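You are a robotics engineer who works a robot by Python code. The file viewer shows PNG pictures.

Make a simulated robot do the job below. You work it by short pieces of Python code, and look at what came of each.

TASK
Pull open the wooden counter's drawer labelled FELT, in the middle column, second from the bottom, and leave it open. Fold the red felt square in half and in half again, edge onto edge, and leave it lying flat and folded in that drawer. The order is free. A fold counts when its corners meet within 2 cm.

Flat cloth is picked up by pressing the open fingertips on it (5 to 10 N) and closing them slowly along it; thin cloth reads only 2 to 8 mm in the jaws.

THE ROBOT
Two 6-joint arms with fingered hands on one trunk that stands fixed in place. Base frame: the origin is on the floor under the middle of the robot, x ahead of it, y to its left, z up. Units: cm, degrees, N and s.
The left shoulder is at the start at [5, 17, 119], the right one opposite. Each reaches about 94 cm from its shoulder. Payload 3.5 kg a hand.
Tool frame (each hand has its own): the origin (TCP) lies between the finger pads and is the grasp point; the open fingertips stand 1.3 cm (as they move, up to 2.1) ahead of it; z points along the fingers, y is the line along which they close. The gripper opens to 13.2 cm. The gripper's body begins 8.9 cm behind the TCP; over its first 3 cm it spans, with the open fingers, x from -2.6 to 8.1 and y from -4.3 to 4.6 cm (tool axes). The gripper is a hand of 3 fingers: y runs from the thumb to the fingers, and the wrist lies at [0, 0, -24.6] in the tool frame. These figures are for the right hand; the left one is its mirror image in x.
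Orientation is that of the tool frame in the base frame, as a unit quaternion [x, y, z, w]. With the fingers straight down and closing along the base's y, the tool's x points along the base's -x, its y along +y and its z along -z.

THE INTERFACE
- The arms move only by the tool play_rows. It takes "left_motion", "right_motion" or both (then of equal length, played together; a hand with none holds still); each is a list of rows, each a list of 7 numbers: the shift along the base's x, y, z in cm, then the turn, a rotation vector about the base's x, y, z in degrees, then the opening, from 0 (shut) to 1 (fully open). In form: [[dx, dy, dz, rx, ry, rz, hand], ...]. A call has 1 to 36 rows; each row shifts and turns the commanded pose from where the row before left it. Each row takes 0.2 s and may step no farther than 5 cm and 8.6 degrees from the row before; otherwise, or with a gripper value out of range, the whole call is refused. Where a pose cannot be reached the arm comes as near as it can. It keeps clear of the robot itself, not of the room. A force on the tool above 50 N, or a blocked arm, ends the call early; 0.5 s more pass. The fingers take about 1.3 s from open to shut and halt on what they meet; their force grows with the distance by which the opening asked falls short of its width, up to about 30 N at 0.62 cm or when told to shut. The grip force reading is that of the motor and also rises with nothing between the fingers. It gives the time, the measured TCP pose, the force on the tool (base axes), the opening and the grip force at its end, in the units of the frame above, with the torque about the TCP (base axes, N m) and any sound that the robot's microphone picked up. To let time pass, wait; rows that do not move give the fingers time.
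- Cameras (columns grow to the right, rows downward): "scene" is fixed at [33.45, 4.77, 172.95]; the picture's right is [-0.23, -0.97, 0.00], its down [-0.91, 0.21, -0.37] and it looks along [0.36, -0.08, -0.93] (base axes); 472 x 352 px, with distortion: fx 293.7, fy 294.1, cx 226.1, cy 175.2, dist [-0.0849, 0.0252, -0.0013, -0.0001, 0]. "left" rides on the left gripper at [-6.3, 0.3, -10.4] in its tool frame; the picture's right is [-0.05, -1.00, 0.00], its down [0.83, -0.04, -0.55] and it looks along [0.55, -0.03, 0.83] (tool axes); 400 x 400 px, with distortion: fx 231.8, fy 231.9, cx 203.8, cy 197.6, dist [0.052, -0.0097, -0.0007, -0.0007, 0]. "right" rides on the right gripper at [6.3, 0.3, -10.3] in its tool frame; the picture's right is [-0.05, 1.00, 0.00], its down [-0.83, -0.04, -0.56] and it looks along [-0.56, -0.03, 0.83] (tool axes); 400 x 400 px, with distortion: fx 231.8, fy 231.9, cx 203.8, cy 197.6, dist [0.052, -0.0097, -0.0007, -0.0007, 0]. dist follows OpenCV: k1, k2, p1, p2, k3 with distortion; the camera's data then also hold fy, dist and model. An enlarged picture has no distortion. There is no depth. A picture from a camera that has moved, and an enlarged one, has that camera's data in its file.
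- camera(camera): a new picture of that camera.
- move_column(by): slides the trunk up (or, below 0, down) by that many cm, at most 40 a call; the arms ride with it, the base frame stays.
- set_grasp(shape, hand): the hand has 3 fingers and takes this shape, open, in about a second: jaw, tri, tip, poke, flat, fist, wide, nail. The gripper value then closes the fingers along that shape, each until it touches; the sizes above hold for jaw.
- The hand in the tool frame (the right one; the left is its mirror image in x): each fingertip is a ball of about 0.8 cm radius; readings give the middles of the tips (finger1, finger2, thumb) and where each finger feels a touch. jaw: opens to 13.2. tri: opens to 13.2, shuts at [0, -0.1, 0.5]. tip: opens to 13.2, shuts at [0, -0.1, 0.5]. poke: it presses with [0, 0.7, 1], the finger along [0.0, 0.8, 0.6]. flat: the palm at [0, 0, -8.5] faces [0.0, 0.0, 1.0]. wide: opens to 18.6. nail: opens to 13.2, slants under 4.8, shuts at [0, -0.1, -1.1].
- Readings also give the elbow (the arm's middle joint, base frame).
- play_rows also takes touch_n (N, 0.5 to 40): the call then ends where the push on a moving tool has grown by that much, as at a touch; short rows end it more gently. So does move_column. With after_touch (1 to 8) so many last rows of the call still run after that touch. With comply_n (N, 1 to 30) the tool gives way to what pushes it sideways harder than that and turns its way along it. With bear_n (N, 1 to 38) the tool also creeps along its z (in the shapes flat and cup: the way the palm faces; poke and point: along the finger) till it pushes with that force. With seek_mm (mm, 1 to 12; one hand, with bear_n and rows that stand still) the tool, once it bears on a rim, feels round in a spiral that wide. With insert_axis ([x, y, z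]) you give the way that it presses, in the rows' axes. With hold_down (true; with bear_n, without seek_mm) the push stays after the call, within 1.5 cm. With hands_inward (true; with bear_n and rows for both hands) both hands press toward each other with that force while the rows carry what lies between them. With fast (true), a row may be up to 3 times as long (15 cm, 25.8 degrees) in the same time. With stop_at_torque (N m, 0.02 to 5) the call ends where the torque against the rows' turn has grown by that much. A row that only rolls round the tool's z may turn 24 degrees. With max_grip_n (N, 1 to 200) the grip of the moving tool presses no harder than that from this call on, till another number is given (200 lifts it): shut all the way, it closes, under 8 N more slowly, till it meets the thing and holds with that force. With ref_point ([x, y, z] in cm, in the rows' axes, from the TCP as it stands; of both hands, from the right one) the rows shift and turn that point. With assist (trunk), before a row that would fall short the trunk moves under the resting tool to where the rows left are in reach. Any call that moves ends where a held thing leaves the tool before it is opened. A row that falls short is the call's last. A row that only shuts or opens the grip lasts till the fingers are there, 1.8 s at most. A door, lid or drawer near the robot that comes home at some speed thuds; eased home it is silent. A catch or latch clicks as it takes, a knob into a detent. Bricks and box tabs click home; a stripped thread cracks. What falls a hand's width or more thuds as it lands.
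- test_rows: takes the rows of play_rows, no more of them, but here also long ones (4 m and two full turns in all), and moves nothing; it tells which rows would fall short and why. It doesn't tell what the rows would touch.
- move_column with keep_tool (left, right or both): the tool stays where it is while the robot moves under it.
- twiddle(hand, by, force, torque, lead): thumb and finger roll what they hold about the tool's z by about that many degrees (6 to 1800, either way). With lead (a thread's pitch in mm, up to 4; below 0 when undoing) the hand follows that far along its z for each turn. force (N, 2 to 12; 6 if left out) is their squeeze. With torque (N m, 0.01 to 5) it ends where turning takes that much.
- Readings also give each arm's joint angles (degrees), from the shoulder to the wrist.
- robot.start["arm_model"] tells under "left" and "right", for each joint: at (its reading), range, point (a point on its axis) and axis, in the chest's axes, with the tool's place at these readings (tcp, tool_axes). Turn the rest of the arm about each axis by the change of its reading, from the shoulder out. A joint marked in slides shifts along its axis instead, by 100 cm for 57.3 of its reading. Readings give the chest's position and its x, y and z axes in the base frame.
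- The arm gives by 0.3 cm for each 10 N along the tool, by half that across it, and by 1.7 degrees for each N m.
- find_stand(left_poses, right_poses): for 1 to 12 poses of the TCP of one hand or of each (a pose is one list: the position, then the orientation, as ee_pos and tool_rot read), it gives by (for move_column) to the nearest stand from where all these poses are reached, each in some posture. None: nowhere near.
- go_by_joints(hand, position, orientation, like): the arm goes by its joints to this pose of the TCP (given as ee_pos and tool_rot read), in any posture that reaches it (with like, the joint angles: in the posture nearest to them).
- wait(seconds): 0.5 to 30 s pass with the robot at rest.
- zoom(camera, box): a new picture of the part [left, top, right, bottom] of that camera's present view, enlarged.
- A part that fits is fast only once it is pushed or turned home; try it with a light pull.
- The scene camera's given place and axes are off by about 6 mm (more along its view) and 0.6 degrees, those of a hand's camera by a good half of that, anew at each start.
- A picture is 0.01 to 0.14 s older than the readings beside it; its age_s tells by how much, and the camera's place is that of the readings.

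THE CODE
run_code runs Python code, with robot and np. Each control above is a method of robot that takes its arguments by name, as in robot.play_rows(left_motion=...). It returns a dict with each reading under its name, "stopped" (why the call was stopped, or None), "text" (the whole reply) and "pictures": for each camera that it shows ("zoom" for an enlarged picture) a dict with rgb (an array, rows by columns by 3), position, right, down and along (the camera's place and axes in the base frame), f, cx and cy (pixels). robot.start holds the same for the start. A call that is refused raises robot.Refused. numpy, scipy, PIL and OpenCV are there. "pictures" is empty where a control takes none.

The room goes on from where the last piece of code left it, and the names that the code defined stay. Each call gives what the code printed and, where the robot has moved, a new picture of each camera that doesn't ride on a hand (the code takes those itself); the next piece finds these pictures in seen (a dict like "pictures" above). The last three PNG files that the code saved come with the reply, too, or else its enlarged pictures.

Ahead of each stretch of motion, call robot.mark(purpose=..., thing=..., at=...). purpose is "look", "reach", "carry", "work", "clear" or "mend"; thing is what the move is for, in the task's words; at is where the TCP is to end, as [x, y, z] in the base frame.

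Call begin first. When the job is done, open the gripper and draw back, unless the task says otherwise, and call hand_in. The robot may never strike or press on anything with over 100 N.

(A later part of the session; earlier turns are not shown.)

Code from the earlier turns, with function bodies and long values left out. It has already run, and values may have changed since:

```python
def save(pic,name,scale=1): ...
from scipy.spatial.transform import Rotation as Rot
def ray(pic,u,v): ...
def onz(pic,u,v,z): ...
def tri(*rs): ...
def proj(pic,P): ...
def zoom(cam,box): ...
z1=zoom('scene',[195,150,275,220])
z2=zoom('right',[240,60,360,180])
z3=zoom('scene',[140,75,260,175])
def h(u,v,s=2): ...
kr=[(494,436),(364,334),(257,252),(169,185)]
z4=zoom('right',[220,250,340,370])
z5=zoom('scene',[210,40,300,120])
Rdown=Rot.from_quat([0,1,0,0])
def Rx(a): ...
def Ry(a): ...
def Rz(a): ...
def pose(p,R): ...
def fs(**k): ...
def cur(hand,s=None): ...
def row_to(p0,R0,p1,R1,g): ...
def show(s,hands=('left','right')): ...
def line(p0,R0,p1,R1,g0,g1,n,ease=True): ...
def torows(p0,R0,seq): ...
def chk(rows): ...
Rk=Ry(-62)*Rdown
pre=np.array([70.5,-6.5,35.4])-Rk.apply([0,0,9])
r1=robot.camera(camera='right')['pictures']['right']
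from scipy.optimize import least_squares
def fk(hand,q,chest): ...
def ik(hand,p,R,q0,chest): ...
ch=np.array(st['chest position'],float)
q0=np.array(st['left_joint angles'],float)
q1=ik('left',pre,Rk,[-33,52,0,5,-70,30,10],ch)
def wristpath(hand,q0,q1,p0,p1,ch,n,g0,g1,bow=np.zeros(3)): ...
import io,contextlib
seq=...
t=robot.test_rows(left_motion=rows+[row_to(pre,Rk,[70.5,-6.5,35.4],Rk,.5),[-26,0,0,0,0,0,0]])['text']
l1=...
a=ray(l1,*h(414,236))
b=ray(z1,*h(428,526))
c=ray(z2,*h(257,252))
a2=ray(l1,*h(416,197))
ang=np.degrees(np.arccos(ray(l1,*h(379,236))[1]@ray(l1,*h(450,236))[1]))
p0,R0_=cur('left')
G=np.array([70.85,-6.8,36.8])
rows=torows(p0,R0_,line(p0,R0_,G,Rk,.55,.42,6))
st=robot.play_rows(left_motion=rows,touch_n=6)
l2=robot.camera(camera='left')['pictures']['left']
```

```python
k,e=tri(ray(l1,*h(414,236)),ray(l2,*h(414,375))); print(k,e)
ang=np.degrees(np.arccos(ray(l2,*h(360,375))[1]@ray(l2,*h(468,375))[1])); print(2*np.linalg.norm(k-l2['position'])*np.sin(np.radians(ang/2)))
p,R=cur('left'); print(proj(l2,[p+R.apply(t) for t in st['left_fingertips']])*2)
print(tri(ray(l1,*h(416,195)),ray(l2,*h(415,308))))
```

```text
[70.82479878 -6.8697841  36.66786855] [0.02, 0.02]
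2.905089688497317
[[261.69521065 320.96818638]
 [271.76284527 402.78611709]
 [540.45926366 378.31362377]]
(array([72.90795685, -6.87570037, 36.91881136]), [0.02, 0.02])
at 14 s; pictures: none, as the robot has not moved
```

```python
robot.mark(purpose='reach',thing='knob of the drawer labelled FELT',at=[70.35,-6.8,36.7])
st=robot.play_rows(left_motion=[[-0.15,-0.22,-0.25,0,0,0,0.3],[0,0,0,0,0,0,0]],max_grip_n=25); show(st,['left'])
l3=robot.camera(camera='left')['pictures']['left']; save(l3,'l.png',2)
```

```text
t 16.7 stopped None
left [70.4  -7.04 36.42] z [ 0.88  0.   -0.47] y [-0.01  1.   -0.  ] F [1.4, -1.8, -3.7] op 1.57 gf 25.1 
   tips [[71.3, -5.9, 37.3], [70.3, -6.1, 35.1], [70.7, -8.7, 36.3]] tool [[-1.23, 1.09, 0.41], [1.19, 0.98, 0.51], [-0.01, -1.71, 0.29]] j [-28.9, 58.3, 0.0, 9.5, 89.3, 25.3, 15.7]
   left_touch [[-1.2, 0.81, 0.61], [0.82, 0.88, 0.07], [0.13, -1.41, -0.26]]
at 17 s; pictures: scene, l.png
```

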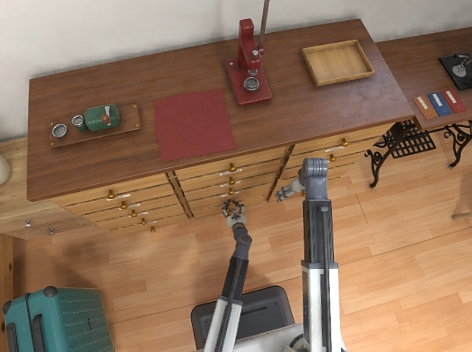

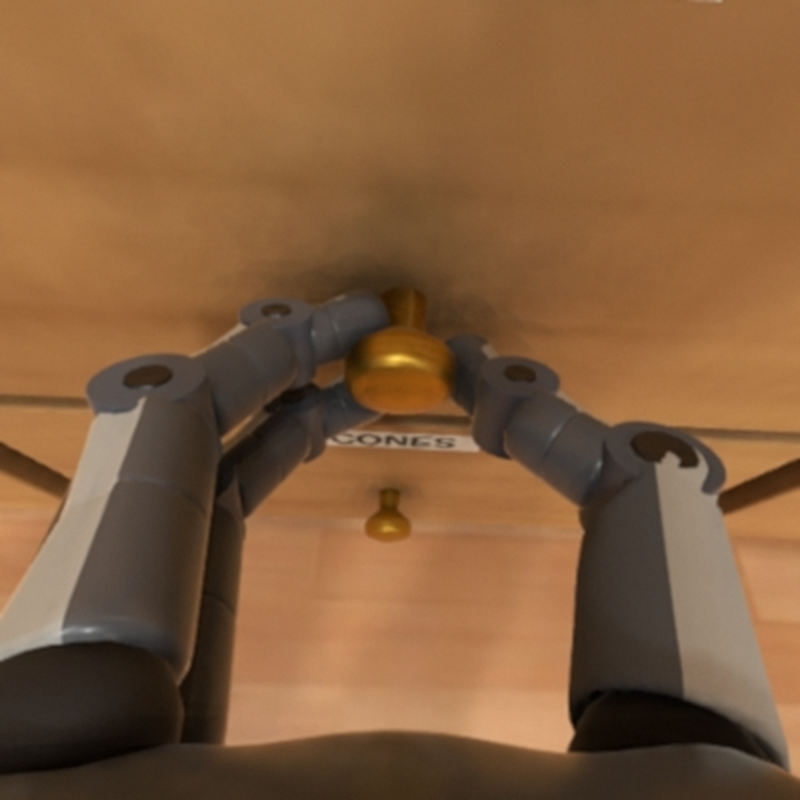

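```python
robot.mark(purpose='work',thing='drawer labelled FELT',at=[45,-7,36.5])
rows=[[-d,0,0,0,0,0,0] for d in (0.4,0.9,1.4,1.8,2,2,2,2,1.8,1.5,1.2)]
st=robot.play_rows(left_motion=rows,comply_n=8); show(st,['left'])
l3=robot.camera(camera='left')['pictures']['left']; save(l3,'l.png',2)
z=zoom('scene',[160,150,310,260]); save(z,'z.png',2)
```

```text
t 19.4 stopped None
left [53.5  -7.11 36.52] z [ 0.88  0.   -0.47] y [-0.  1. -0.] F [1.1, -1.7, -6.7] op 1.57 gf 25.2 
   tips [[54.4, -6.0, 37.4], [53.3, -6.0, 35.3], [53.8, -8.8, 36.4]] tool [[-1.23, 1.09, 0.41], [1.14, 1.08, 0.37], [-0.01, -1.71, 0.29]] j [-42.1, 49.4, 0.0, 3.0, 83.3, 36.8, 31.8]
   left_touch [[-1.22, 0.74, 0.62], [0.81, 0.93, 0.08], [0.11, -1.41, -0.26]]
at 19 s; pictures: scene, l.png, z.png
```

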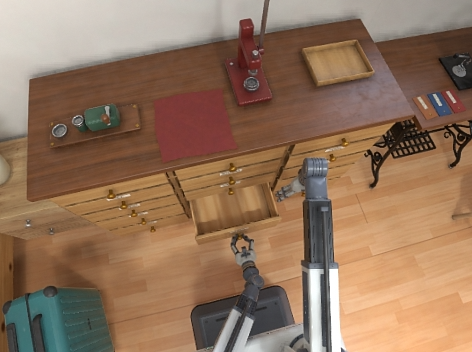

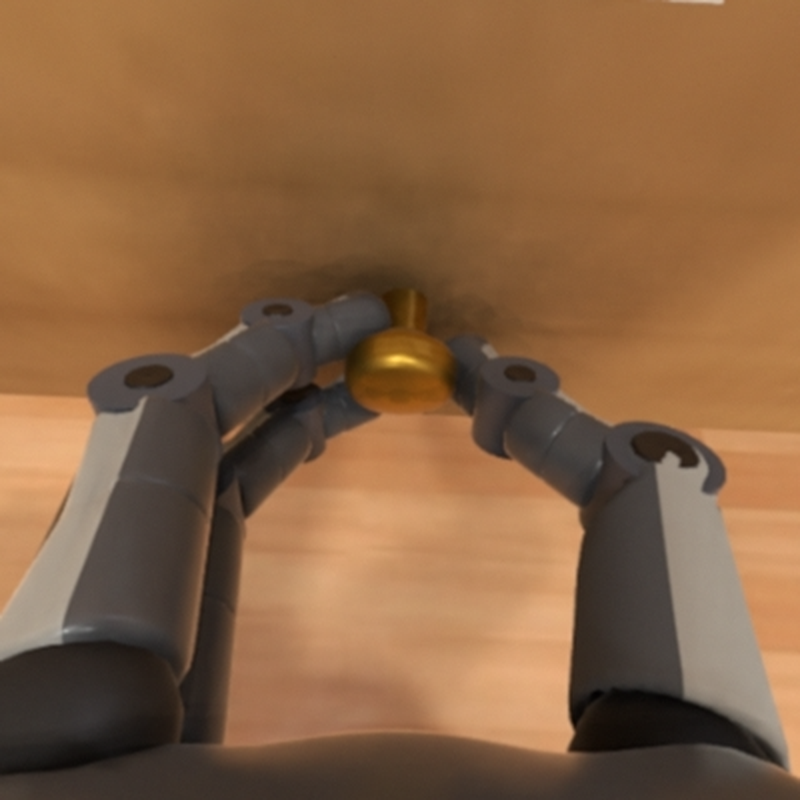

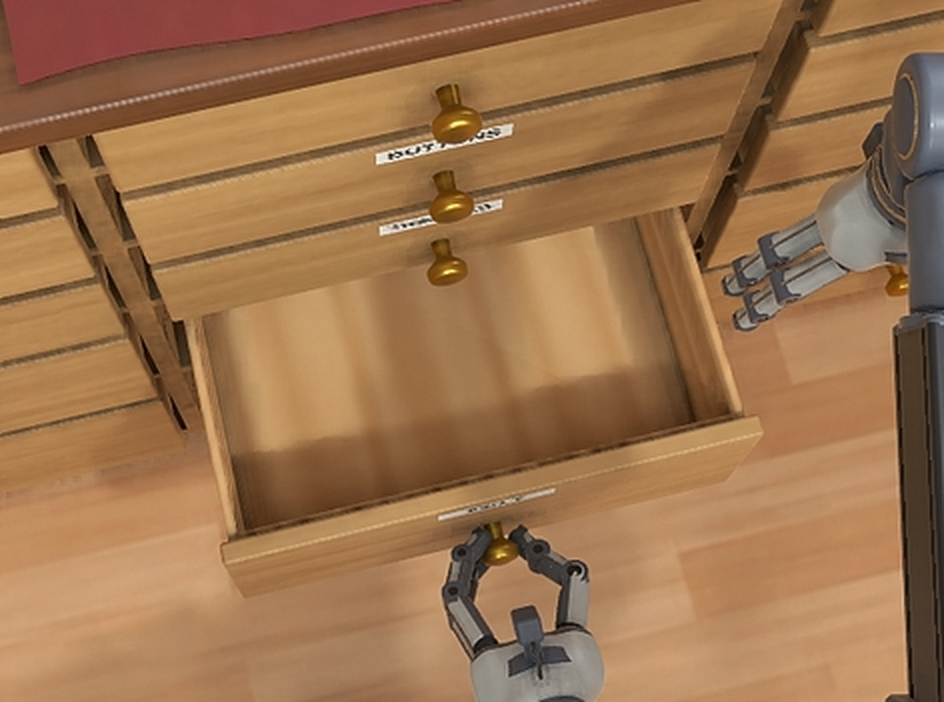

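```python
rows=[[-d,0,0.04*d,0,0,0,0] for d in (1,1.5,1.5,1.5,1.5,1.2,0.8,0.4)]
st=robot.play_rows(left_motion=rows,comply_n=8,touch_n=12); show(st,['left'])
z=zoom('scene',[160,160,310,270]); save(z,'z.png',2)
```

```text
t 23.6 stopped None
left [44.06 -7.09 36.62] z [ 0.89  0.01 -0.45] y [-0.02  1.   -0.01] F [0.1, -0.2, -8.5] op 1.56 gf 25.1 
   tips [[45.0, -6.0, 37.5], [43.9, -6.0, 35.4], [44.4, -8.8, 36.5]] tool [[-1.23, 1.09, 0.41], [1.14, 1.08, 0.37], [-0.01, -1.71, 0.29]] j [-55.0, 43.4, 0.0, 0.7, 85.5, 47.9, 40.4]
   left_touch [[-1.18, 0.78, 0.58], [0.76, 0.94, 0.08], [-0.04, -1.37, -0.33]]
at 24 s; pictures: scene, z.png
```

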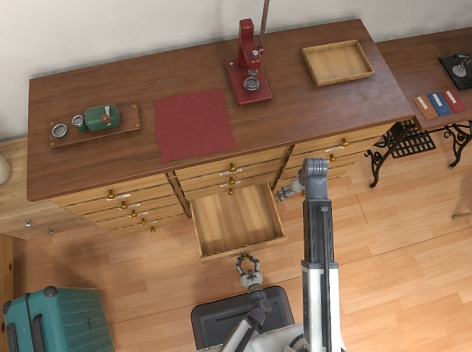

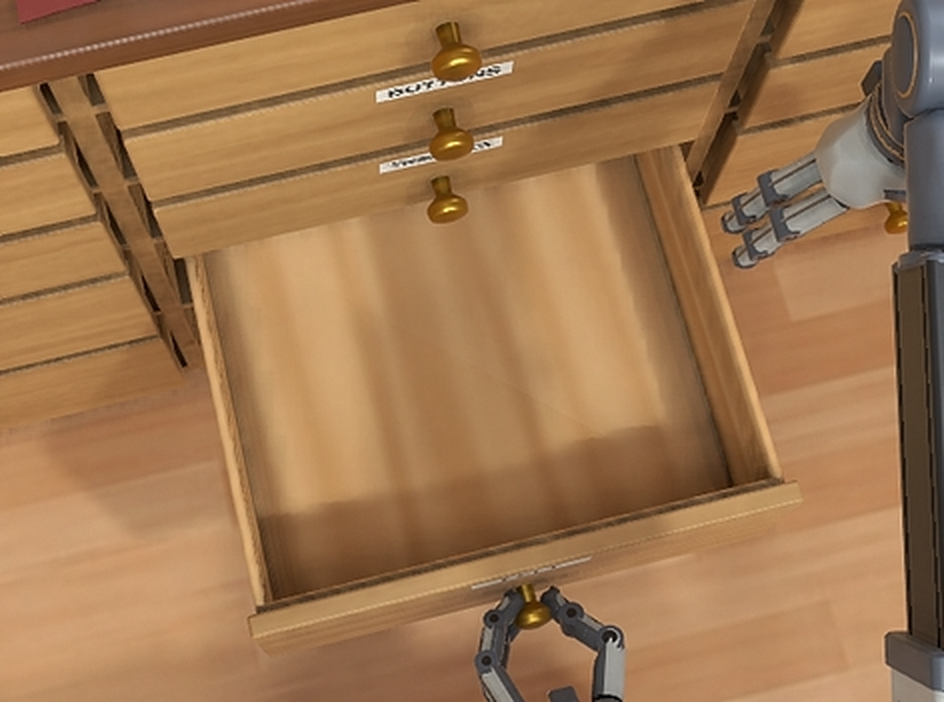

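```python
rows=[[0,0,0,0,0,0,0.45],[-0.8,0,0.1,0,0,0,0.5],[-0.9,0,0.3,0,0,0,0.55]]
t=robot.test_rows(left_motion=rows)['text']; print(t)
robot.mark(purpose='clear',thing='drawer labelled FELT',at=[42.4,-7,70])
st=robot.play_rows(left_motion=rows); show(st,['left'])
l3=robot.camera(camera='left')['pictures']['left']; save(l3,'l.png',1)
if st['stopped'] is None and st['left_opening']>6 and abs(st['left_contact_force'][2])<2.5:
    st=robot.move_column(by=33); show(st); print(st['chest position'])
    zd=zoom('scene',[160,160,310,270]); save(zd,'z.png',2)
    r2=robot.camera(camera='right')['pictures']['right']; save(r2,'r.png',2)
```

```text
left hand would fall short: row 3 (row 3: joint 3 at its end (1 is at the shoulder); short by 0.7 cm and 0.0 degrees; the last pose is in reach with the trunk moved by 5.0 cm; with assist the robot looks for a place from which the rows are in reach)
left fingertips at the last pose, as now bent (base frame): [[43.2, -6.0, 38.0], [42.1, -6.1, 35.9], [42.6, -8.8, 37.0]]
t 26.7 stopped None
left [42.85 -7.18 36.87] z [ 0.9   0.   -0.44] y [-0.01  1.   -0.01] F [-0.3, 0.2, 0.3] op 7.21 gf 0.1 
   tips [[43.8, -2.8, 37.7], [42.7, -2.7, 35.6], [43.3, -11.7, 36.7]] tool [[-1.2, 4.36, 0.5], [1.18, 4.46, 0.47], [-0.01, -4.49, 0.41]] j [-57.1, 42.7, 0.0, 0.3, 85.7, 49.3, 41.5]
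t 31.0 stopped None
left [42.92 -7.19 69.9 ] z [ 0.9   0.   -0.44] y [-0.01  1.   -0.01] F [0.3, -0.3, 0.6] op 7.21 gf 0.0 
   tips [[43.9, -2.8, 70.7], [42.8, -2.7, 68.6], [43.3, -11.7, 69.8]] tool [[-1.2, 4.36, 0.5], [1.18, 4.46, 0.47], [-0.01, -4.49, 0.41]] j [-57.0, 42.8, 0.0, 0.3, 85.8, 49.2, 41.4]
right [ 60.26 -30.29  99.29] z [ 0.  0. -1.] y [0. 1. 0.] F [0.4, -0.3, -0.3] op 13.18 gf 0.2 
   tips [[59.0, -23.0, 98.8], [61.4, -22.8, 98.8], [60.3, -37.8, 98.8]] tool [[1.23, 7.32, 0.46], [-1.19, 7.45, 0.46], [0.0, -7.49, 0.45]] j [13.6, 102.0, 0.0, 9.2, 0.0, -102.1, -103.6]
[0.09, -0.06, 111.68]
at 31 s; pictures: scene, l.png, z.png, r.png
```

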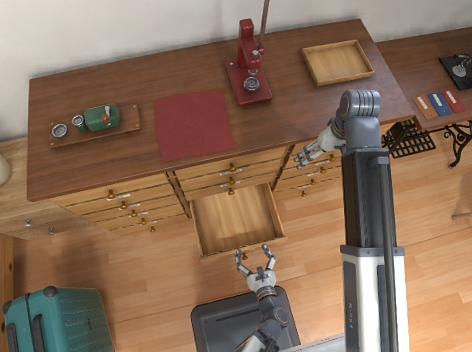

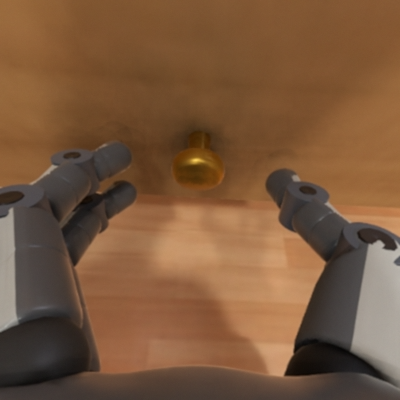

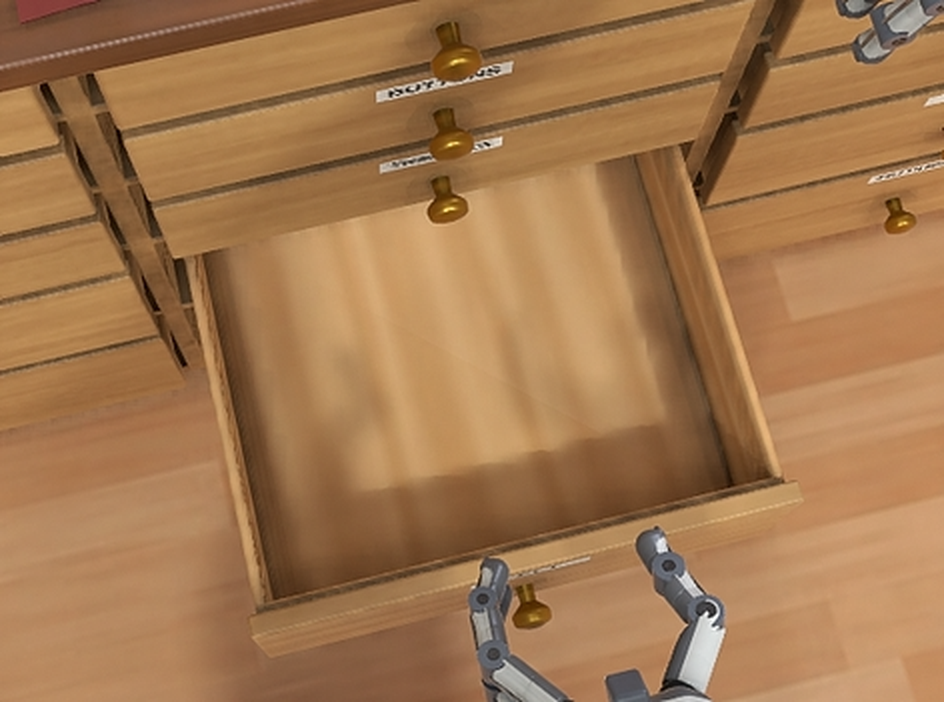

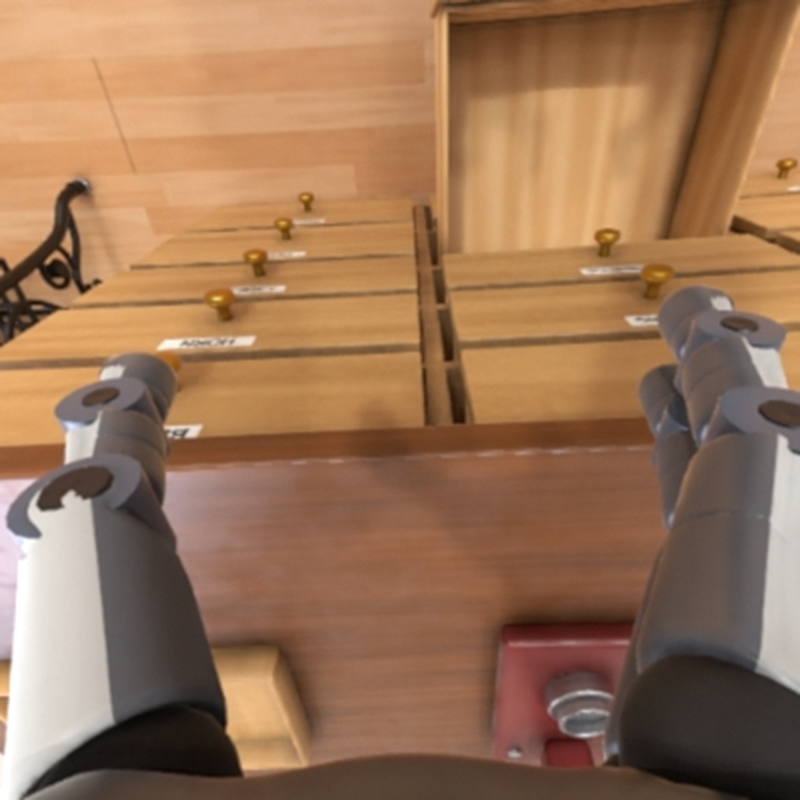

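```python
Rf=lambda t: Ry(-t)*Rz(-90)*Rdown
ch=np.array(st['chest position'],float)
pl,Rl=cur('left');pr,Rr=cur('right')
PL=np.array([71.3,13.2,92.0]);PR=np.array([71.0,-6.9,92.0])
ql0=np.array(st['left_joint angles'],float); ql1=ik('left',PL,Rf(40),[0,90,0,10,0,-50,0],ch); print(ql1.round())
seqL=wristpath('left',ql0,ql1,pl,PL,ch,20,.55,.63,bow=[-1,2,5])
seqR=line(pr,Rr,PR,Rf(40),1,.63,20)
rl=torows(pl,Rl,seqL);rr=torows(pr,Rr,seqR);chk(rl);chk(rr)
print(robot.test_rows(left_motion=rl,right_motion=rr)['text'])
def tips(p,R,g): 
    y=.85+6.6*g
    return np.array([p+R.apply(t) for t in ([1.2,y,.5],[-1.2,y,.5],[0,-y-.05,.4])])
for s in seqL[10:]: print(tips(*s).round(1).tolist())
```

```text
[ -4.  89.   0.   5.  -4. -49.   6.]
[-54.  44.   0.  -1.  83.  46.  40.] [43.8 -6.3 71.1]
[-50.  44.   0.  -1.  79.  42.  39.] [44.7 -5.3 72.6]
[-46.  45.   0.  -2.  76.  38.  37.] [45.8 -4.2 74.2]
[-41.  47.   0.  -3.  71.  33.  36.] [47.  -2.9 75.9]
[-36.  49.   0.  -4.  67.  28.  34.] [48.3 -1.6 77.7]
[-31.  51.   0.  -4.  62.  23.  32.] [49.7 -0.3 79.5]
[-26.  54.   0.  -5.  57.  17.  30.] [51.2  1.1 81.3]
[-21.  57.   0.  -5.  52.  12.  28.] [52.8  2.4 83. ]
[-17.  60.   0.  -5.  46.   6.  26.] [54.4  3.7 84.5]
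[-13.  64.   0.  -5.  41.   0.  24.] [56.1  5.  86. ]
[-10.  67.   0.  -4.  36.  -6.  21.] [57.8  6.2 87.2]
[ -7.  71.   0.  -3.  30. -12.  19.] [59.6  7.3 88.2]
[ -6.  74.   0.  -3.  25. -17.  17.] [61.3  8.3 89.1]
[ -4.  78.   0.  -2.  20. -23.  15.] [63.   9.3 89.8]
[ -4.  81.   0.  -1.  15. -28.  13.] [64.7 10.1 90.4]
[ -3.  83.   0.   1.  11. -33.  11.] [66.2 10.9 90.9]
[ -3.  85.   0.   2.   7. -38.  10.] [67.7 11.6 91.2]
[ -4.  87.   0.   3.   3. -42.   8.] [69.1 12.2 91.5]
[ -4.  88.   0.   4.  -1. -46.   7.] [70.3 12.7 91.8]
[ -4.  89.   0.   5.  -4. -49.   6.] [71.3 13.2 92. ]
20 rows; max step 2.69 7.0
20 rows; max step 1.67 6.03
left hand would fall short: row 1, 2, 3, 4, 5, 6, 7, 8, 9, 10, 11, 12, 13, 14 (row 1: joint 3 at its end (1 is at the shoulder); short by 1.5 cm and 1.0 degrees; another posture of the arm reaches the last pose; with assist the robot looks for a place from which the rows are in reach)
left fingertips at the last pose, as now bent (base frame): [[74.9, 12.0, 94.4], [74.9, 14.4, 94.4], [68.0, 13.2, 88.7]]
right fingertips at the last pose, as now bent (base frame): [[76.9, -5.7, 96.5], [76.9, -8.1, 96.5], [65.4, -6.9, 87.0]]
[[60.0, 10.5, 88.2], [60.6, 9.1, 90.1], [56.1, 2.4, 84.8]]
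[[62.0, 11.4, 89.7], [62.6, 9.7, 91.4], [57.6, 3.8, 85.5]]
[[64.0, 12.1, 91.0], [64.5, 10.2, 92.5], [59.1, 5.3, 86.0]]
[[66.0, 12.6, 92.1], [66.3, 10.6, 93.3], [60.5, 6.7, 86.4]]
[[67.9, 13.1, 92.9], [68.2, 11.0, 93.9], [62.0, 8.0, 86.8]]
[[69.7, 13.5, 93.6], [69.9, 11.2, 94.4], [63.3, 9.3, 87.1]]
[[71.4, 13.8, 94.1], [71.5, 11.4, 94.6], [64.6, 10.4, 87.5]]
[[72.9, 14.0, 94.4], [73.0, 11.6, 94.8], [65.8, 11.5, 87.8]]
[[74.3, 14.2, 94.7], [74.3, 11.8, 94.8], [66.8, 12.4, 88.1]]
[[75.5, 14.4, 94.8], [75.5, 12.0, 94.8], [67.7, 13.2, 88.4]]
at 31 s; pictures: scene
```

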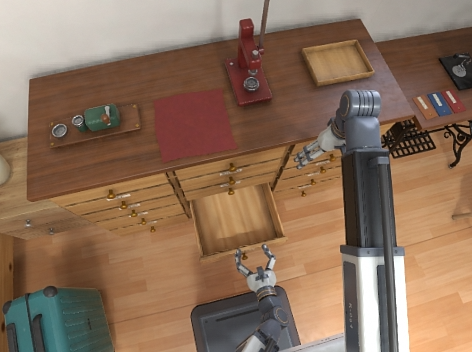

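```python
def sm(t): return .6*t+.4*t*t*(3-2*t)
def jointpath(hand,q0,q1,p0,R0,p1,R1,ch,n,g0,g1,pw=None,bump=None,v=True):
    pw=np.ones(7) if pw is None else np.array(pw,float); bump=np.zeros(7) if bump is None else np.array(bump,float)
    a=fk(hand,q0,ch);b=fk(hand,q1,ch); seq=[]
    for t in np.linspace(0,1,n+1)[1:]:
        t=sm(t); s=np.where(pw>=1,t**np.abs(pw),1-(1-t)**np.abs(pw))
        q=q0+(q1-q0)*s+bump*np.sin(np.pi*t); p,R,_=fk(hand,q,ch)
        p=p+(p0-a[0])*(1-t)+(p1-b[0])*t
        R=Rot.from_rotvec((R0*a[1].inv()).as_rotvec()*(1-t)+(R1*b[1].inv()).as_rotvec()*t)*R
        g=g0+(g1-g0)*t; seq.append((p,R,g))
        if v: print(q.round(0),p.round(1),tips(p,R,g)[:,[0,2]].round(1).tolist())
    return seq
seqL=jointpath('left',ql0,ql1,pl,Rl,PL,Rf(40),ch,20,.55,.63,pw=[1,-1.25,1,3,1,-1.15,1],bump=[0,5,0,0,0,-6,0])
rl=torows(pl,Rl,seqL);chk(rl)
print(robot.test_rows(left_motion=rl,right_motion=rr)['text'])
```

```text
[-55.  45.   0.   0.  83.  45.  40.] [44.4 -9.5 71.3] [[44.6, 69.8], [45.6, 72.0], [44.5, 71.2]]
[-53.  48.   0.   0.  79.  40.  39.] [ 46.  -11.9  73. ] [[46.5, 71.5], [47.6, 73.7], [45.7, 73.0]]
[-51.  51.   0.   0.  76.  34.  37.] [ 47.7 -14.3  75.1] [[48.7, 73.6], [49.6, 75.8], [47.0, 75.2]]
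[-48.  54.   0.   0.  71.  28.  36.] [ 49.4 -16.5  77.5] [[50.8, 76.1], [51.7, 78.3], [48.3, 77.6]]
[-46.  58.   0.   0.  67.  22.  34.] [ 51.1 -18.3  80.1] [[53.0, 78.8], [53.8, 81.0], [49.5, 80.0]]
[-43.  61.   0.   0.  62.  15.  32.] [ 52.7 -19.6  82.7] [[55.0, 81.6], [55.7, 83.9], [50.7, 82.4]]
[-40.  65.   0.   0.  57.   9.  30.] [ 54.3 -20.3  85.2] [[57.0, 84.4], [57.6, 86.6], [51.9, 84.6]]
[-37.  68.   0.   1.  52.   2.  28.] [ 55.8 -20.4  87.4] [[58.9, 86.9], [59.3, 89.1], [53.1, 86.4]]
[-34.  72.   0.   1.  46.  -5.  26.] [ 57.3 -19.7  89.1] [[60.7, 89.1], [60.9, 91.3], [54.4, 87.7]]
[-31.  75.   0.   1.  41. -11.  24.] [ 58.9 -18.5  90.5] [[62.4, 91.0], [62.6, 93.0], [55.8, 88.6]]
[-27.  77.   0.   1.  36. -17.  21.] [ 60.4 -16.5  91.4] [[64.2, 92.4], [64.2, 94.3], [57.3, 89.1]]
[-24.  80.   0.   1.  30. -22.  19.] [ 62.1 -14.1  92. ] [[65.9, 93.4], [65.8, 95.1], [58.9, 89.3]]
[-21.  82.   0.   2.  25. -27.  17.] [ 63.7 -11.1  92.4] [[67.5, 94.1], [67.4, 95.6], [60.4, 89.3]]
[-18.  84.   0.   2.  20. -32.  15.] [65.2 -7.7 92.5] [[69.1, 94.6], [68.9, 95.8], [61.9, 89.2]]
[-15.  85.   0.   3.  15. -36.  13.] [66.6 -4.1 92.5] [[70.6, 94.9], [70.4, 95.9], [63.3, 89.0]]
[-13.  87.   0.   3.  11. -40.  11.] [67.9 -0.4 92.5] [[71.9, 95.0], [71.7, 95.8], [64.6, 88.9]]
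[-10.  88.   0.   4.   7. -43.  10.] [69.   3.4 92.4] [[73.0, 95.1], [72.9, 95.6], [65.6, 88.8]]
[ -8.  88.   0.   4.   3. -46.   8.] [69.9  7.  92.3] [[74.0, 95.1], [73.9, 95.4], [66.4, 88.7]]
[ -6.  89.   0.   5.  -1. -48.   7.] [70.7 10.3 92.2] [[74.8, 95.0], [74.8, 95.2], [67.1, 88.6]]
[ -4.  89.   0.   5.  -4. -49.   6.] [71.3 13.2 92. ] [[75.5, 94.8], [75.5, 94.8], [67.7, 88.4]]
20 rows; max step 3.96 6.93
every row is in reach
left fingertips at the last pose, as now bent (base frame): [[74.9, 12.1, 94.4], [74.9, 14.5, 94.4], [68.0, 13.3, 88.7]]
right fingertips at the last pose, as now bent (base frame): [[76.9, -5.7, 96.5], [76.9, -8.1, 96.5], [65.4, -6.9, 87.0]]
at 31 s; pictures: scene
```

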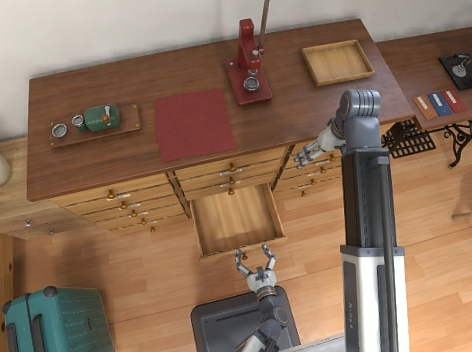

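```python
seqL=jointpath('left',ql0,ql1,pl,Rl,PL,Rf(40),ch,18,.55,.63,pw=[-2.1,-1.1,1,2.5,1,-1.3,1],bump=[0,1,0,0,0,-8,0])
seqR=line(pr,Rr,PR,Rf(40),1,.63,18)
rl=torows(pl,Rl,seqL);rr=torows(pr,Rr,seqR);chk(rl);chk(rr)
print(robot.test_rows(left_motion=rl,right_motion=rr)['text'])
```

```text
[-53.  45.   0.   0.  83.  44.  40.] [45.1 -8.2 70.7] [[45.2, 69.3], [46.2, 71.4], [45.2, 70.6]]
[-48.  47.   0.   0.  79.  37.  39.] [47.5 -9.1 71.8] [[47.9, 70.3], [49.0, 72.5], [47.4, 71.8]]
[-44.  50.   0.   0.  74.  30.  37.] [50.1 -9.7 73.2] [[50.7, 71.7], [51.8, 73.8], [49.6, 73.2]]
[-39.  53.   0.   0.  69.  22.  35.] [ 52.6 -10.1  74.8] [[53.7, 73.4], [54.7, 75.5], [51.8, 74.7]]
[-34.  56.   0.   0.  64.  14.  33.] [ 55.  -10.   76.4] [[56.5, 75.2], [57.5, 77.3], [53.7, 76.2]]
[-29.  59.   0.   1.  59.   6.  31.] [57.1 -9.4 78.1] [[59.0, 77.0], [60.0, 79.2], [55.5, 77.6]]
[-24.  62.   0.   1.  53.  -2.  28.] [59.  -8.4 79.6] [[61.3, 78.8], [62.2, 80.9], [56.9, 78.8]]
[-20.  65.   0.   1.  47. -10.  26.] [60.6 -6.9 80.9] [[63.2, 80.5], [64.0, 82.5], [58.1, 79.7]]
[-17.  68.   0.   1.  41. -17.  24.] [61.9 -5.  82. ] [[64.9, 82.0], [65.6, 83.9], [59.1, 80.5]]
[-13.  72.   0.   1.  35. -24.  21.] [63.  -2.7 82.9] [[66.3, 83.4], [66.9, 85.2], [60.0, 81.0]]
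[-11.  75.   0.   2.  29. -30.  19.] [64.1 -0.3 83.9] [[67.6, 84.8], [68.1, 86.3], [60.9, 81.6]]
[ -9.  77.   0.   2.  24. -35.  16.] [65.1  2.2 84.8] [[68.8, 86.1], [69.2, 87.4], [61.7, 82.2]]
[ -7.  80.   0.   3.  18. -39.  14.] [66.1  4.7 85.8] [[70.0, 87.5], [70.3, 88.6], [62.6, 83.0]]
[ -6.  82.   0.   3.  13. -43.  12.] [67.1  7.  87. ] [[71.1, 88.9], [71.3, 89.8], [63.5, 83.9]]
[ -5.  84.   0.   4.   8. -45.  10.] [68.1  9.  88.2] [[72.2, 90.5], [72.4, 91.1], [64.5, 85.0]]
[ -5.  86.   0.   4.   4. -47.   9.] [69.2 10.7 89.5] [[73.3, 92.0], [73.4, 92.4], [65.5, 86.2]]
[ -4.  88.   0.   5.  -0. -49.   7.] [70.2 12.1 90.8] [[74.4, 93.5], [74.4, 93.7], [66.6, 87.4]]
[ -4.  89.   0.   5.  -4. -49.   6.] [71.3 13.2 92. ] [[75.5, 94.8], [75.5, 94.8], [67.7, 88.4]]
18 rows; max step 3.02 7.48
18 rows; max step 1.85 6.7
every row is in reach
left fingertips at the last pose, as now bent (base frame): [[74.9, 12.0, 94.4], [74.9, 14.4, 94.4], [68.0, 13.2, 88.8]]
right fingertips at the last pose, as now bent (base frame): [[76.9, -5.7, 96.5], [76.9, -8.1, 96.5], [65.4, -6.9, 87.0]]
at 31 s; pictures: scene
```

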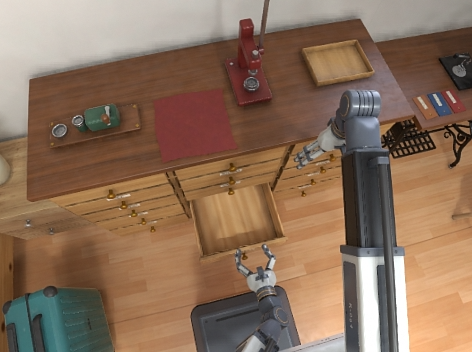

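```python
seqL=jointpath('left',ql0,ql1,pl,Rl,PL,Rf(40),ch,18,.55,.63,pw=[-2.3,-1.3,1,2.8,1,-1.3,1],bump=[0,5,0,0,0,-8,0],v=False)
def clear(p): 
    dx=71.6-p[0];dz=p[2]-88
    return np.hypot(max(dx,0),max(dz,0))-.8
cl=min(clear(t) for s in seqL for t in tips(*s)); print('clear',cl,[s[0].round(0).tolist() for s in seqL])
rl=torows(pl,Rl,seqL);chk(rl)
t=robot.test_rows(left_motion=rl,right_motion=rr)['text'];print(t)
if cl>2.5 and t.startswith('every'):
    robot.mark(purpose='reach',thing='near corners of the red felt square',at=[73.5,13.2,86.2])
    st=robot.play_rows(left_motion=rl,right_motion=rr); show(st)
    l4=robot.camera(camera='left')['pictures']['left']; save(l4,'l.png',2)
    r4=robot.camera(camera='right')['pictures']['right']; save(r4,'r.png',2)
    z=zoom('scene',[130,75,270,200]); save(z,'z.png',2)
```

```text
clear 3.0947079951944554 [[46.0, -8.0, 71.0], [49.0, -9.0, 73.0], [52.0, -10.0, 76.0], [55.0, -10.0, 78.0], [58.0, -10.0, 81.0], [60.0, -9.0, 84.0], [62.0, -8.0, 86.0], [64.0, -6.0, 88.0], [65.0, -4.0, 89.0], [66.0, -2.0, 90.0], [67.0, 1.0, 91.0], [67.0, 3.0, 91.0], [68.0, 5.0, 92.0], [69.0, 7.0, 92.0], [69.0, 9.0, 92.0], [70.0, 11.0, 92.0], [71.0, 12.0, 92.0], [71.0, 13.0, 92.0]]
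18 rows; max step 4.17 7.9
every row is in reach
left fingertips at the last pose, as now bent (base frame): [[74.9, 12.0, 94.4], [74.9, 14.4, 94.4], [68.0, 13.3, 88.8]]
right fingertips at the last pose, as now bent (base frame): [[76.9, -5.7, 96.5], [76.9, -8.1, 96.5], [65.4, -6.9, 87.0]]
t 35.8 stopped None
left [71.16 13.27 91.96] z [ 0.64  0.   -0.77] y [ 0.77 -0.    0.64] F [0.2, 0.2, 0.1] op 8.1 gf 0.1 
   tips [[75.3, 12.0, 94.7], [75.2, 14.5, 94.7], [67.6, 13.3, 88.5]] tool [[-1.23, 4.91, 0.52], [1.25, 4.87, 0.49], [0.0, -4.95, 0.39]] j [-4.4, 88.9, 0.0, 4.8, -4.0, -48.9, 5.9]
right [70.93 -6.9  92.11] z [ 0.64 -0.   -0.77] y [ 0.77 -0.    0.64] F [-0.5, -0.5, 0.4] op 8.3 gf 0.0 
   tips [[75.1, -5.7, 95.0], [75.0, -8.1, 94.9], [67.3, -6.8, 88.5]] tool [[1.17, 5.03, 0.5], [-1.19, 4.94, 0.48], [0.06, -5.15, 0.45]] j [-11.4, 89.1, 0.0, 5.1, -9.7, -50.0, 15.2]
at 36 s; pictures: scene, l.png, r.png, z.png
```

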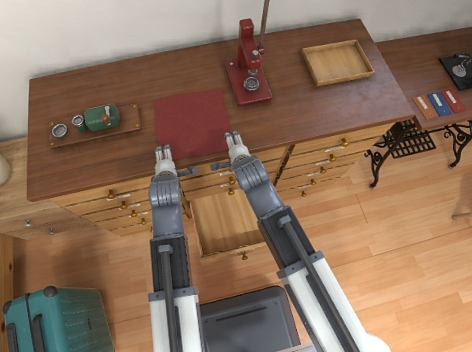

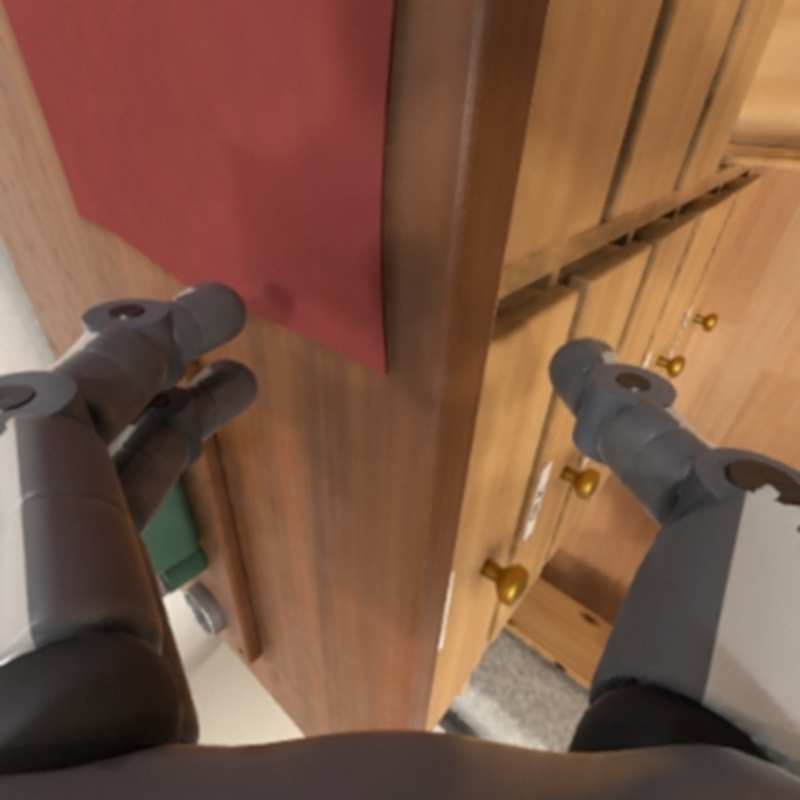

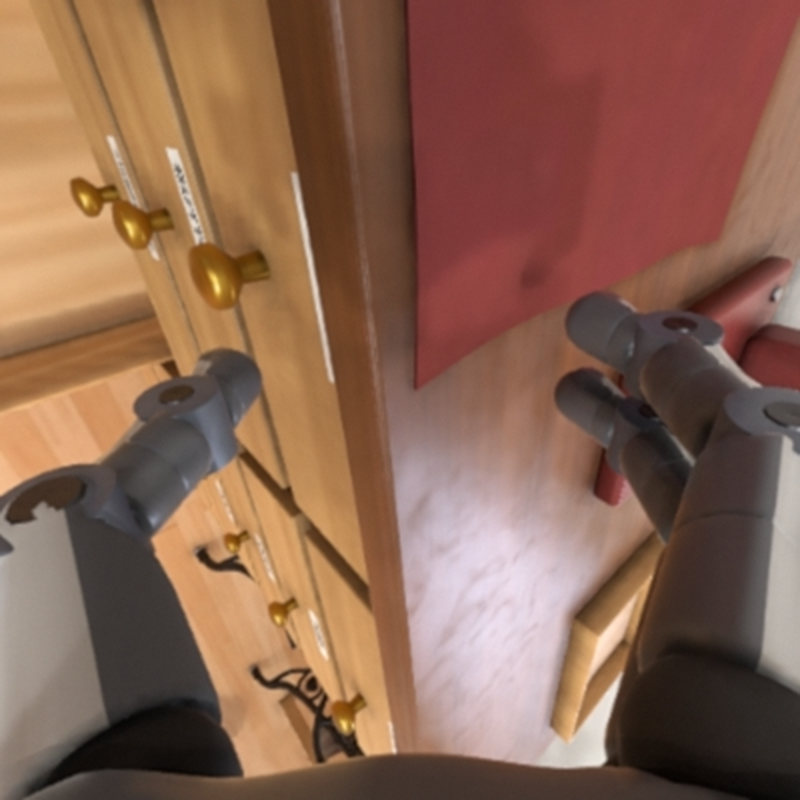

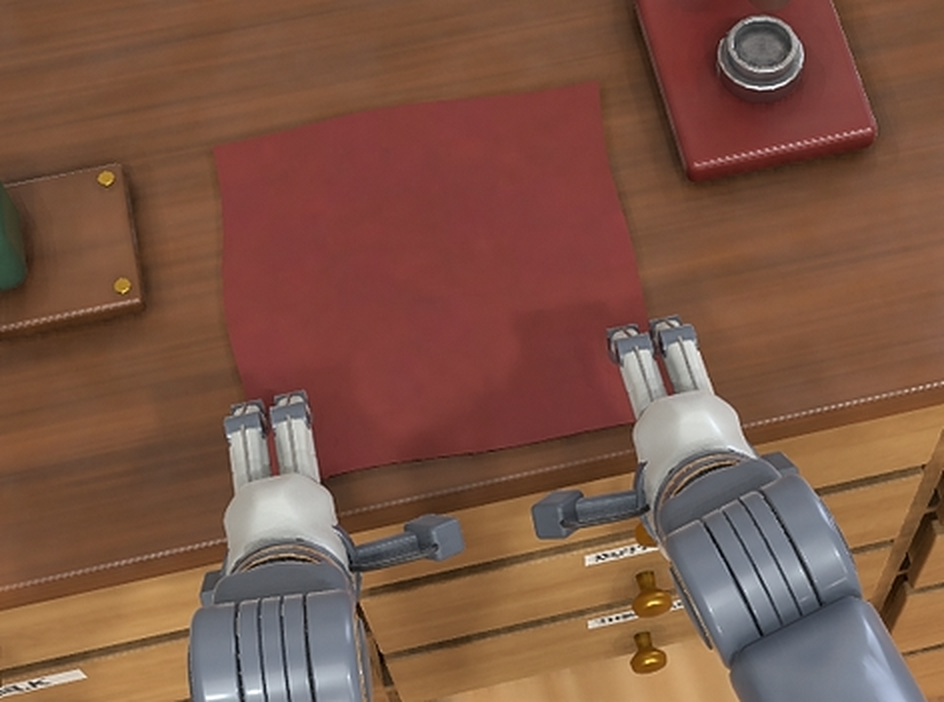

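```python
print('NL',tri(ray(l4,*h(387,374)),ray(z3,*h(216,617))))
print('FL',tri(ray(l4,*h(80,215)),ray(z3,*h(148,184))))
print('NR',tri(ray(r4,*h(416,388)),ray(z3,*h(738,518))))
print('FR',tri(ray(r4,*h(720,240)),ray(z3,*h(629,100))))
for zt in (87.5,88,88.5,89):
    print(zt,onz(l4,*h(387,374),zt).round(1),onz(l4,*h(80,215),zt).round(1),onz(r4,*h(416,388),zt).round(1),onz(r4,*h(720,240),zt).round(1),'edge',onz(l4,*h(458,250),zt).round(1),onz(r4,*h(370,300),zt).round(1))
print('topknob',tri(ray(r4,*h(216,277)),ray(z1,*h(449,190))))
print('knob3',tri(ray(r4,*h(88,197)),ray(z1,*h(434,426))))
for pic,uv in ((l4,(500,300)),(r4,(315,280))):
    o,d=ray(pic,*h(*uv)); print(o+d*(71.7-o[0])/d[0])
# fingertip reprojection
for hd,pic in (('left',l4),('right',r4)):
    p,R=cur(hd); print((proj(pic,[p+R.apply(t) for t in st[hd+'_fingertips']])*2+.5).round())
```

```text
NL (array([74.00333138, 15.45730119, 89.51455948]), [0.11, 0.11])
FL (array([97.29262013, 14.84846758, 90.09343112]), [0.3, 0.3])
NR (array([72.27340884, -8.33080572, 91.11693732]), [0.27, 0.27])
FR (array([96.42169971, -9.17795772, 90.21271422]), [0.45, 0.45])
87.5 [75.9 17.1 87.5] [105.9  16.6  87.5] [ 74.9 -11.4  87.5] [104.7 -12.   87.5] edge [73.1 11.2 87.5] [73.1 -6.9 87.5]
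88 [75.5 16.7 88. ] [104.3  16.2  88. ] [ 74.5 -11.   88. ] [103.1 -11.5  88. ] edge [72.7 11.1 88. ] [72.7 -6.6 88. ]
88.5 [75.  16.3 88.5] [102.6  15.8  88.5] [ 74.1 -10.6  88.5] [101.6 -11.1  88.5] edge [72.4 10.9 88.5] [72.4 -6.4 88.5]
89 [74.6 15.9 89. ] [101.   15.4  89. ] [ 73.7 -10.1  89. ] [100.  -10.7  89. ] edge [72.1 10.7 89. ] [72.  -6.1 89. ]
topknob (array([69.24482389, -5.9388024 , 83.69945223]), [0.07, 0.07])
knob3 (array([69.98983009, -6.41926017, 56.52990349]), [0.41, 0.41])
[71.7        12.7294088  86.69853664]
[71.7        -6.07914318 86.30445895]
[[217. 317.]
 [234. 400.]
 [594. 380.]]
[[605. 312.]
 [586. 391.]
 [218. 369.]]
at 36 s; pictures: none, as the robot has not moved
```

```python
def corr(pic,c):
    M=np.array([pic['right'],pic['down'],pic['along']],float).T
    M2=M@Rot.from_rotvec(c[3:],degrees=True).as_matrix()
    q=dict(pic); q['position']=np.array(pic['position'],float)+M@c[:3]; q['right'],q['down'],q['along']=M2.T
    return q
obs=[]  # cam,pic,name,uv
def ob(cam,pic,name,u,v,s=1.): obs.append((cam,pic,name,np.array(h(u,v)),s))
for n,uv in zip(['k1','k2','k3','k4','k5'],[(449,190),(440,320),(434,426),(428,526),(422,624)]): ob('scene',z1,n,*uv,2)
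for n,uv in zip(['k2','k3','k4','k5'],kr): ob('right',z2,n,*uv,2)
ob('left',l1,'k4',414,236);ob('left',l2,'k4',414,375);ob('left',l1,'k5',400,431);ob('left',l2,'k5',393,533)
ob('right',r1,'k5',601,233);ob('right',r2,'k3',607,236);ob('right',r2,'k2',657,275)
ob('right',r4,'k1',216,277,1.5);ob('right',r4,'k2',133,224);ob('right',r4,'k3',87,197)
for n,uv in zip(['FL','FR','NR','NL'],[(148,184),(629,100),(738,518),(216,617)]): ob('scene',z3,n,*uv,1.5)
ob('left',l4,'NL',387,374);ob('left',l4,'FL',80,215,1.5);ob('right',r4,'NR',416,388);ob('right',r4,'FR',720,240,1.5)
ob('scene',z5,'die',436,375,2);ob('right',z4,'die',400,427,2);ob('scene',z5,'bolt',265,214,2);ob('right',z4,'bolt',474,558,2);ob('right',r4,'bolt',777,293,1.5)
known={}
for hd,pic,uvs in (('left',l4,[(213,314),(227,390),(581,369)]),('right',r4,[(599,324),(585,397),(231,380)])):
    p,R=cur(hd)
    for i,uv in enumerate(uvs):
        known[hd+str(i)]=p+R.apply(st[hd+'_fingertips'][i]); ob(hd,pic,hd+str(i),*uv,2)
names=sorted({o[2] for o in obs}-set(known))
init={n:tri(*[ray(o[1],*o[3]) for o in obs if o[2]==n])[0] for n in names}
cams=['scene','left','right']
def unpack(x): return {c:x[6*i:6*i+6] for i,c in enumerate(cams)},{**known,**{n:x[18+3*i:21+3*i] for i,n in enumerate(names)}}
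def res(x):
    C,P=unpack(x); r=[]
    for cam,pic,n,uv,s in obs: r+=list((proj(corr(pic,C[cam]),P[n])[0]-uv)/s)
    r+=list(C['scene']/[.5,.5,.9,.5,.5,.5])+list(C['left']/.3)+list(C['right']/.3)
    K=np.array([P['k%d'%i] for i in range(1,6)]); r+=list(((K[:,:2]-K[:,:2].mean(0))/.08).ravel())
    F=np.array([P[n] for n in ('FL','FR','NR','NL')]); r+=list((F[:,2]-F[:,2].mean())/.08)
    r+=list((P['k4']-[70.3,-6.95,36.4])/.25)
    return np.array(r)
sol=least_squares(res,np.r_[np.zeros(18),np.concatenate([init[n] for n in names])],loss='soft_l1')
CAL,P=unpack(sol.x)
print({k:v.round(2).tolist() for k,v in CAL.items()}); print({k:P[k].round(2).tolist() for k in names}); rs=res(sol.x)
print([(o[0],o[2],rs[2*i:2*i+2].round(1).tolist()) for i,o in enumerate(obs)])
def C(pic,cam): return corr(pic,CAL[cam])
zt=P['NL'][2]-.2
print('edge',onz(C(l4,'left'),*h(458,250),zt).round(1),onz(C(r4,'right'),*h(370,300),zt).round(1),onz(C(z3,'scene'),*h(150,684),zt),onz(C(z3,'scene'),*h(940,503),zt))
```

```text
{'scene': [0.09, 0.06, -1.11, -0.17, 0.32, 0.2], 'left': [0.18, 0.27, -0.21, 0.04, 0.13, 0.02], 'right': [-0.1, -0.3, -0.44, -0.41, -0.05, 0.19]}
{'FL': [97.0, 14.64, 90.17], 'FR': [96.41, -9.48, 90.17], 'NL': [73.27, 15.07, 90.17], 'NR': [72.63, -8.92, 90.15], 'bolt': [104.74, -14.81, 92.15], 'die': [93.81, -18.94, 94.06], 'k1': [70.41, -7.04, 79.32], 'k2': [70.41, -7.03, 65.87], 'k3': [70.39, -7.05, 52.59], 'k4': [70.43, -7.08, 36.82], 'k5': [70.42, -7.05, 17.48]}
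[('scene', 'k1', [0.2, 0.1]), ('scene', 'k2', [0.2, 0.4]), ('scene', 'k3', [0.1, 0.1]), ('scene', 'k4', [0.0, -0.1]), ('scene', 'k5', [-0.2, -0.0]), ('right', 'k2', [0.1, 1.0]), ('right', 'k3', [-0.2, 0.5]), ('right', 'k4', [0.1, 0.4]), ('right', 'k5', [0.2, -0.3]), ('left', 'k4', [-0.0, -0.0]), ('left', 'k4', [-0.3, 0.5]), ('left', 'k5', [-0.1, 0.4]), ('left', 'k5', [0.6, -0.9]), ('right', 'k5', [0.4, -0.6]), ('right', 'k3', [-0.0, 0.0]), ('right', 'k2', [-0.4, -0.3]), ('right', 'k1', [0.0, 0.0]), ('right', 'k2', [-0.1, 0.3]), ('right', 'k3', [-0.0, -0.4]), ('scene', 'FL', [-0.1, 0.0]), ('scene', 'FR', [-0.0, -0.1]), ('scene', 'NR', [-0.6, -0.1]), ('scene', 'NL', [-0.0, -0.0]), ('left', 'NL', [0.0, -0.0]), ('left', 'FL', [-0.0, -0.1]), ('right', 'NR', [0.0, 0.3]), ('right', 'FR', [-0.3, -0.1]), ('scene', 'die', [0.1, -0.2]), ('right', 'die', [0.1, -0.1]), ('scene', 'bolt', [0.3, -0.0]), ('right', 'bolt', [0.1, 0.0]), ('right', 'bolt', [-0.0, -0.3]), ('left', 'left0', [-0.4, -1.4]), ('left', 'left1', [0.4, 0.3]), ('left', 'left2', [0.6, 0.4]), ('right', 'right0', [0.8, -0.5]), ('right', 'right1', [-0.2, 0.0]), ('right', 'right2', [-0.7, -0.7])]
edge [71.1 10.5 90. ] [71.3 -5.3 90. ] [70.82075724 18.45406413 89.96606534] [ 71.25599889 -18.27876932  89.96606534]
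at 36 s; pictures: none, as the robot has not moved
```

```python
ZT=90.0
def fingers(hd,s=None):
    s=s or st; p,R=cur(hd,s); return np.array([p+R.apply(t) for t in s[hd+'_fingertips']])
FLt=np.array([76.9,13.0,91.0]);FRt=np.array([76.3,-6.6,91.0])
dl=FLt-fingers('left')[:2].mean(0);dr=FRt-fingers('right')[:2].mean(0);print(dl,dr)
def rowsfor(d,g):
    a=d+[0,0,0.9]
    return [list(a*f)+[0,0,0,g] for f in (.3,.4,.3)]+[[0,0,-.3,0,0,0,g]]*5
rl=rowsfor(dl,.63);rr=rowsfor(dr,.63)
t=robot.test_rows(left_motion=rl,right_motion=rr)['text'];print(t)
if t.startswith('every'):
    robot.mark(purpose='reach',thing='near corners of the red felt square',at=(cur('left')[0]+dl).tolist())
    st=robot.play_rows(left_motion=rl,right_motion=rr,touch_n=3); show(st)
    l5=robot.camera(camera='left')['pictures']['left']; save(l5,'l.png',2)
    r5=robot.camera(camera='right')['pictures']['right']; save(r5,'r.png',2)
```

```text
[ 1.67181768 -0.27660406 -3.71990471] [ 1.23369747  0.32883289 -3.9349947 ]
every row is in reach
left fingertips at the last pose, as now bent (base frame): [[76.9, 11.8, 90.4], [76.9, 14.2, 90.4], [69.3, 13.0, 84.1]]
right fingertips at the last pose, as now bent (base frame): [[76.3, -5.4, 90.5], [76.3, -7.8, 90.5], [68.5, -6.6, 84.0]]
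t 38.8 stopped stopped in row 8 (left hand): the force on the tool changed by as much as was asked; the commanded pose now lies on the row's line, as far along as the tool got
left [72.94 12.85 88.08] z [ 0.65  0.   -0.76] y [ 0.76 -0.    0.65] F [-1.7, 0.3, 1.3] op 8.38 gf 0.0 
   tips [[77.0, 11.6, 90.9], [77.1, 14.0, 90.9], [69.4, 12.9, 84.6]] tool [[-1.22, 4.94, 0.53], [1.15, 5.01, 0.5], [0.0, -4.95, 0.39]] j [-4.6, 84.7, 0.0, 5.9, -4.5, -44.5, 6.7]
right [72.13 -6.59 88.07] z [ 0.64 -0.   -0.76] y [ 0.76 -0.    0.64] F [0.5, 1.2, 0.1] op 8.36 gf 0.1 
   tips [[76.3, -5.4, 90.9], [76.2, -7.8, 90.9], [68.5, -6.5, 84.4]] tool [[1.17, 5.03, 0.5], [-1.19, 4.94, 0.48], [0.06, -5.15, 0.45]] j [-11.6, 84.8, 0.0, 6.0, -10.6, -45.7, 16.5]
at 39 s; pictures: scene, l.png, r.png
```

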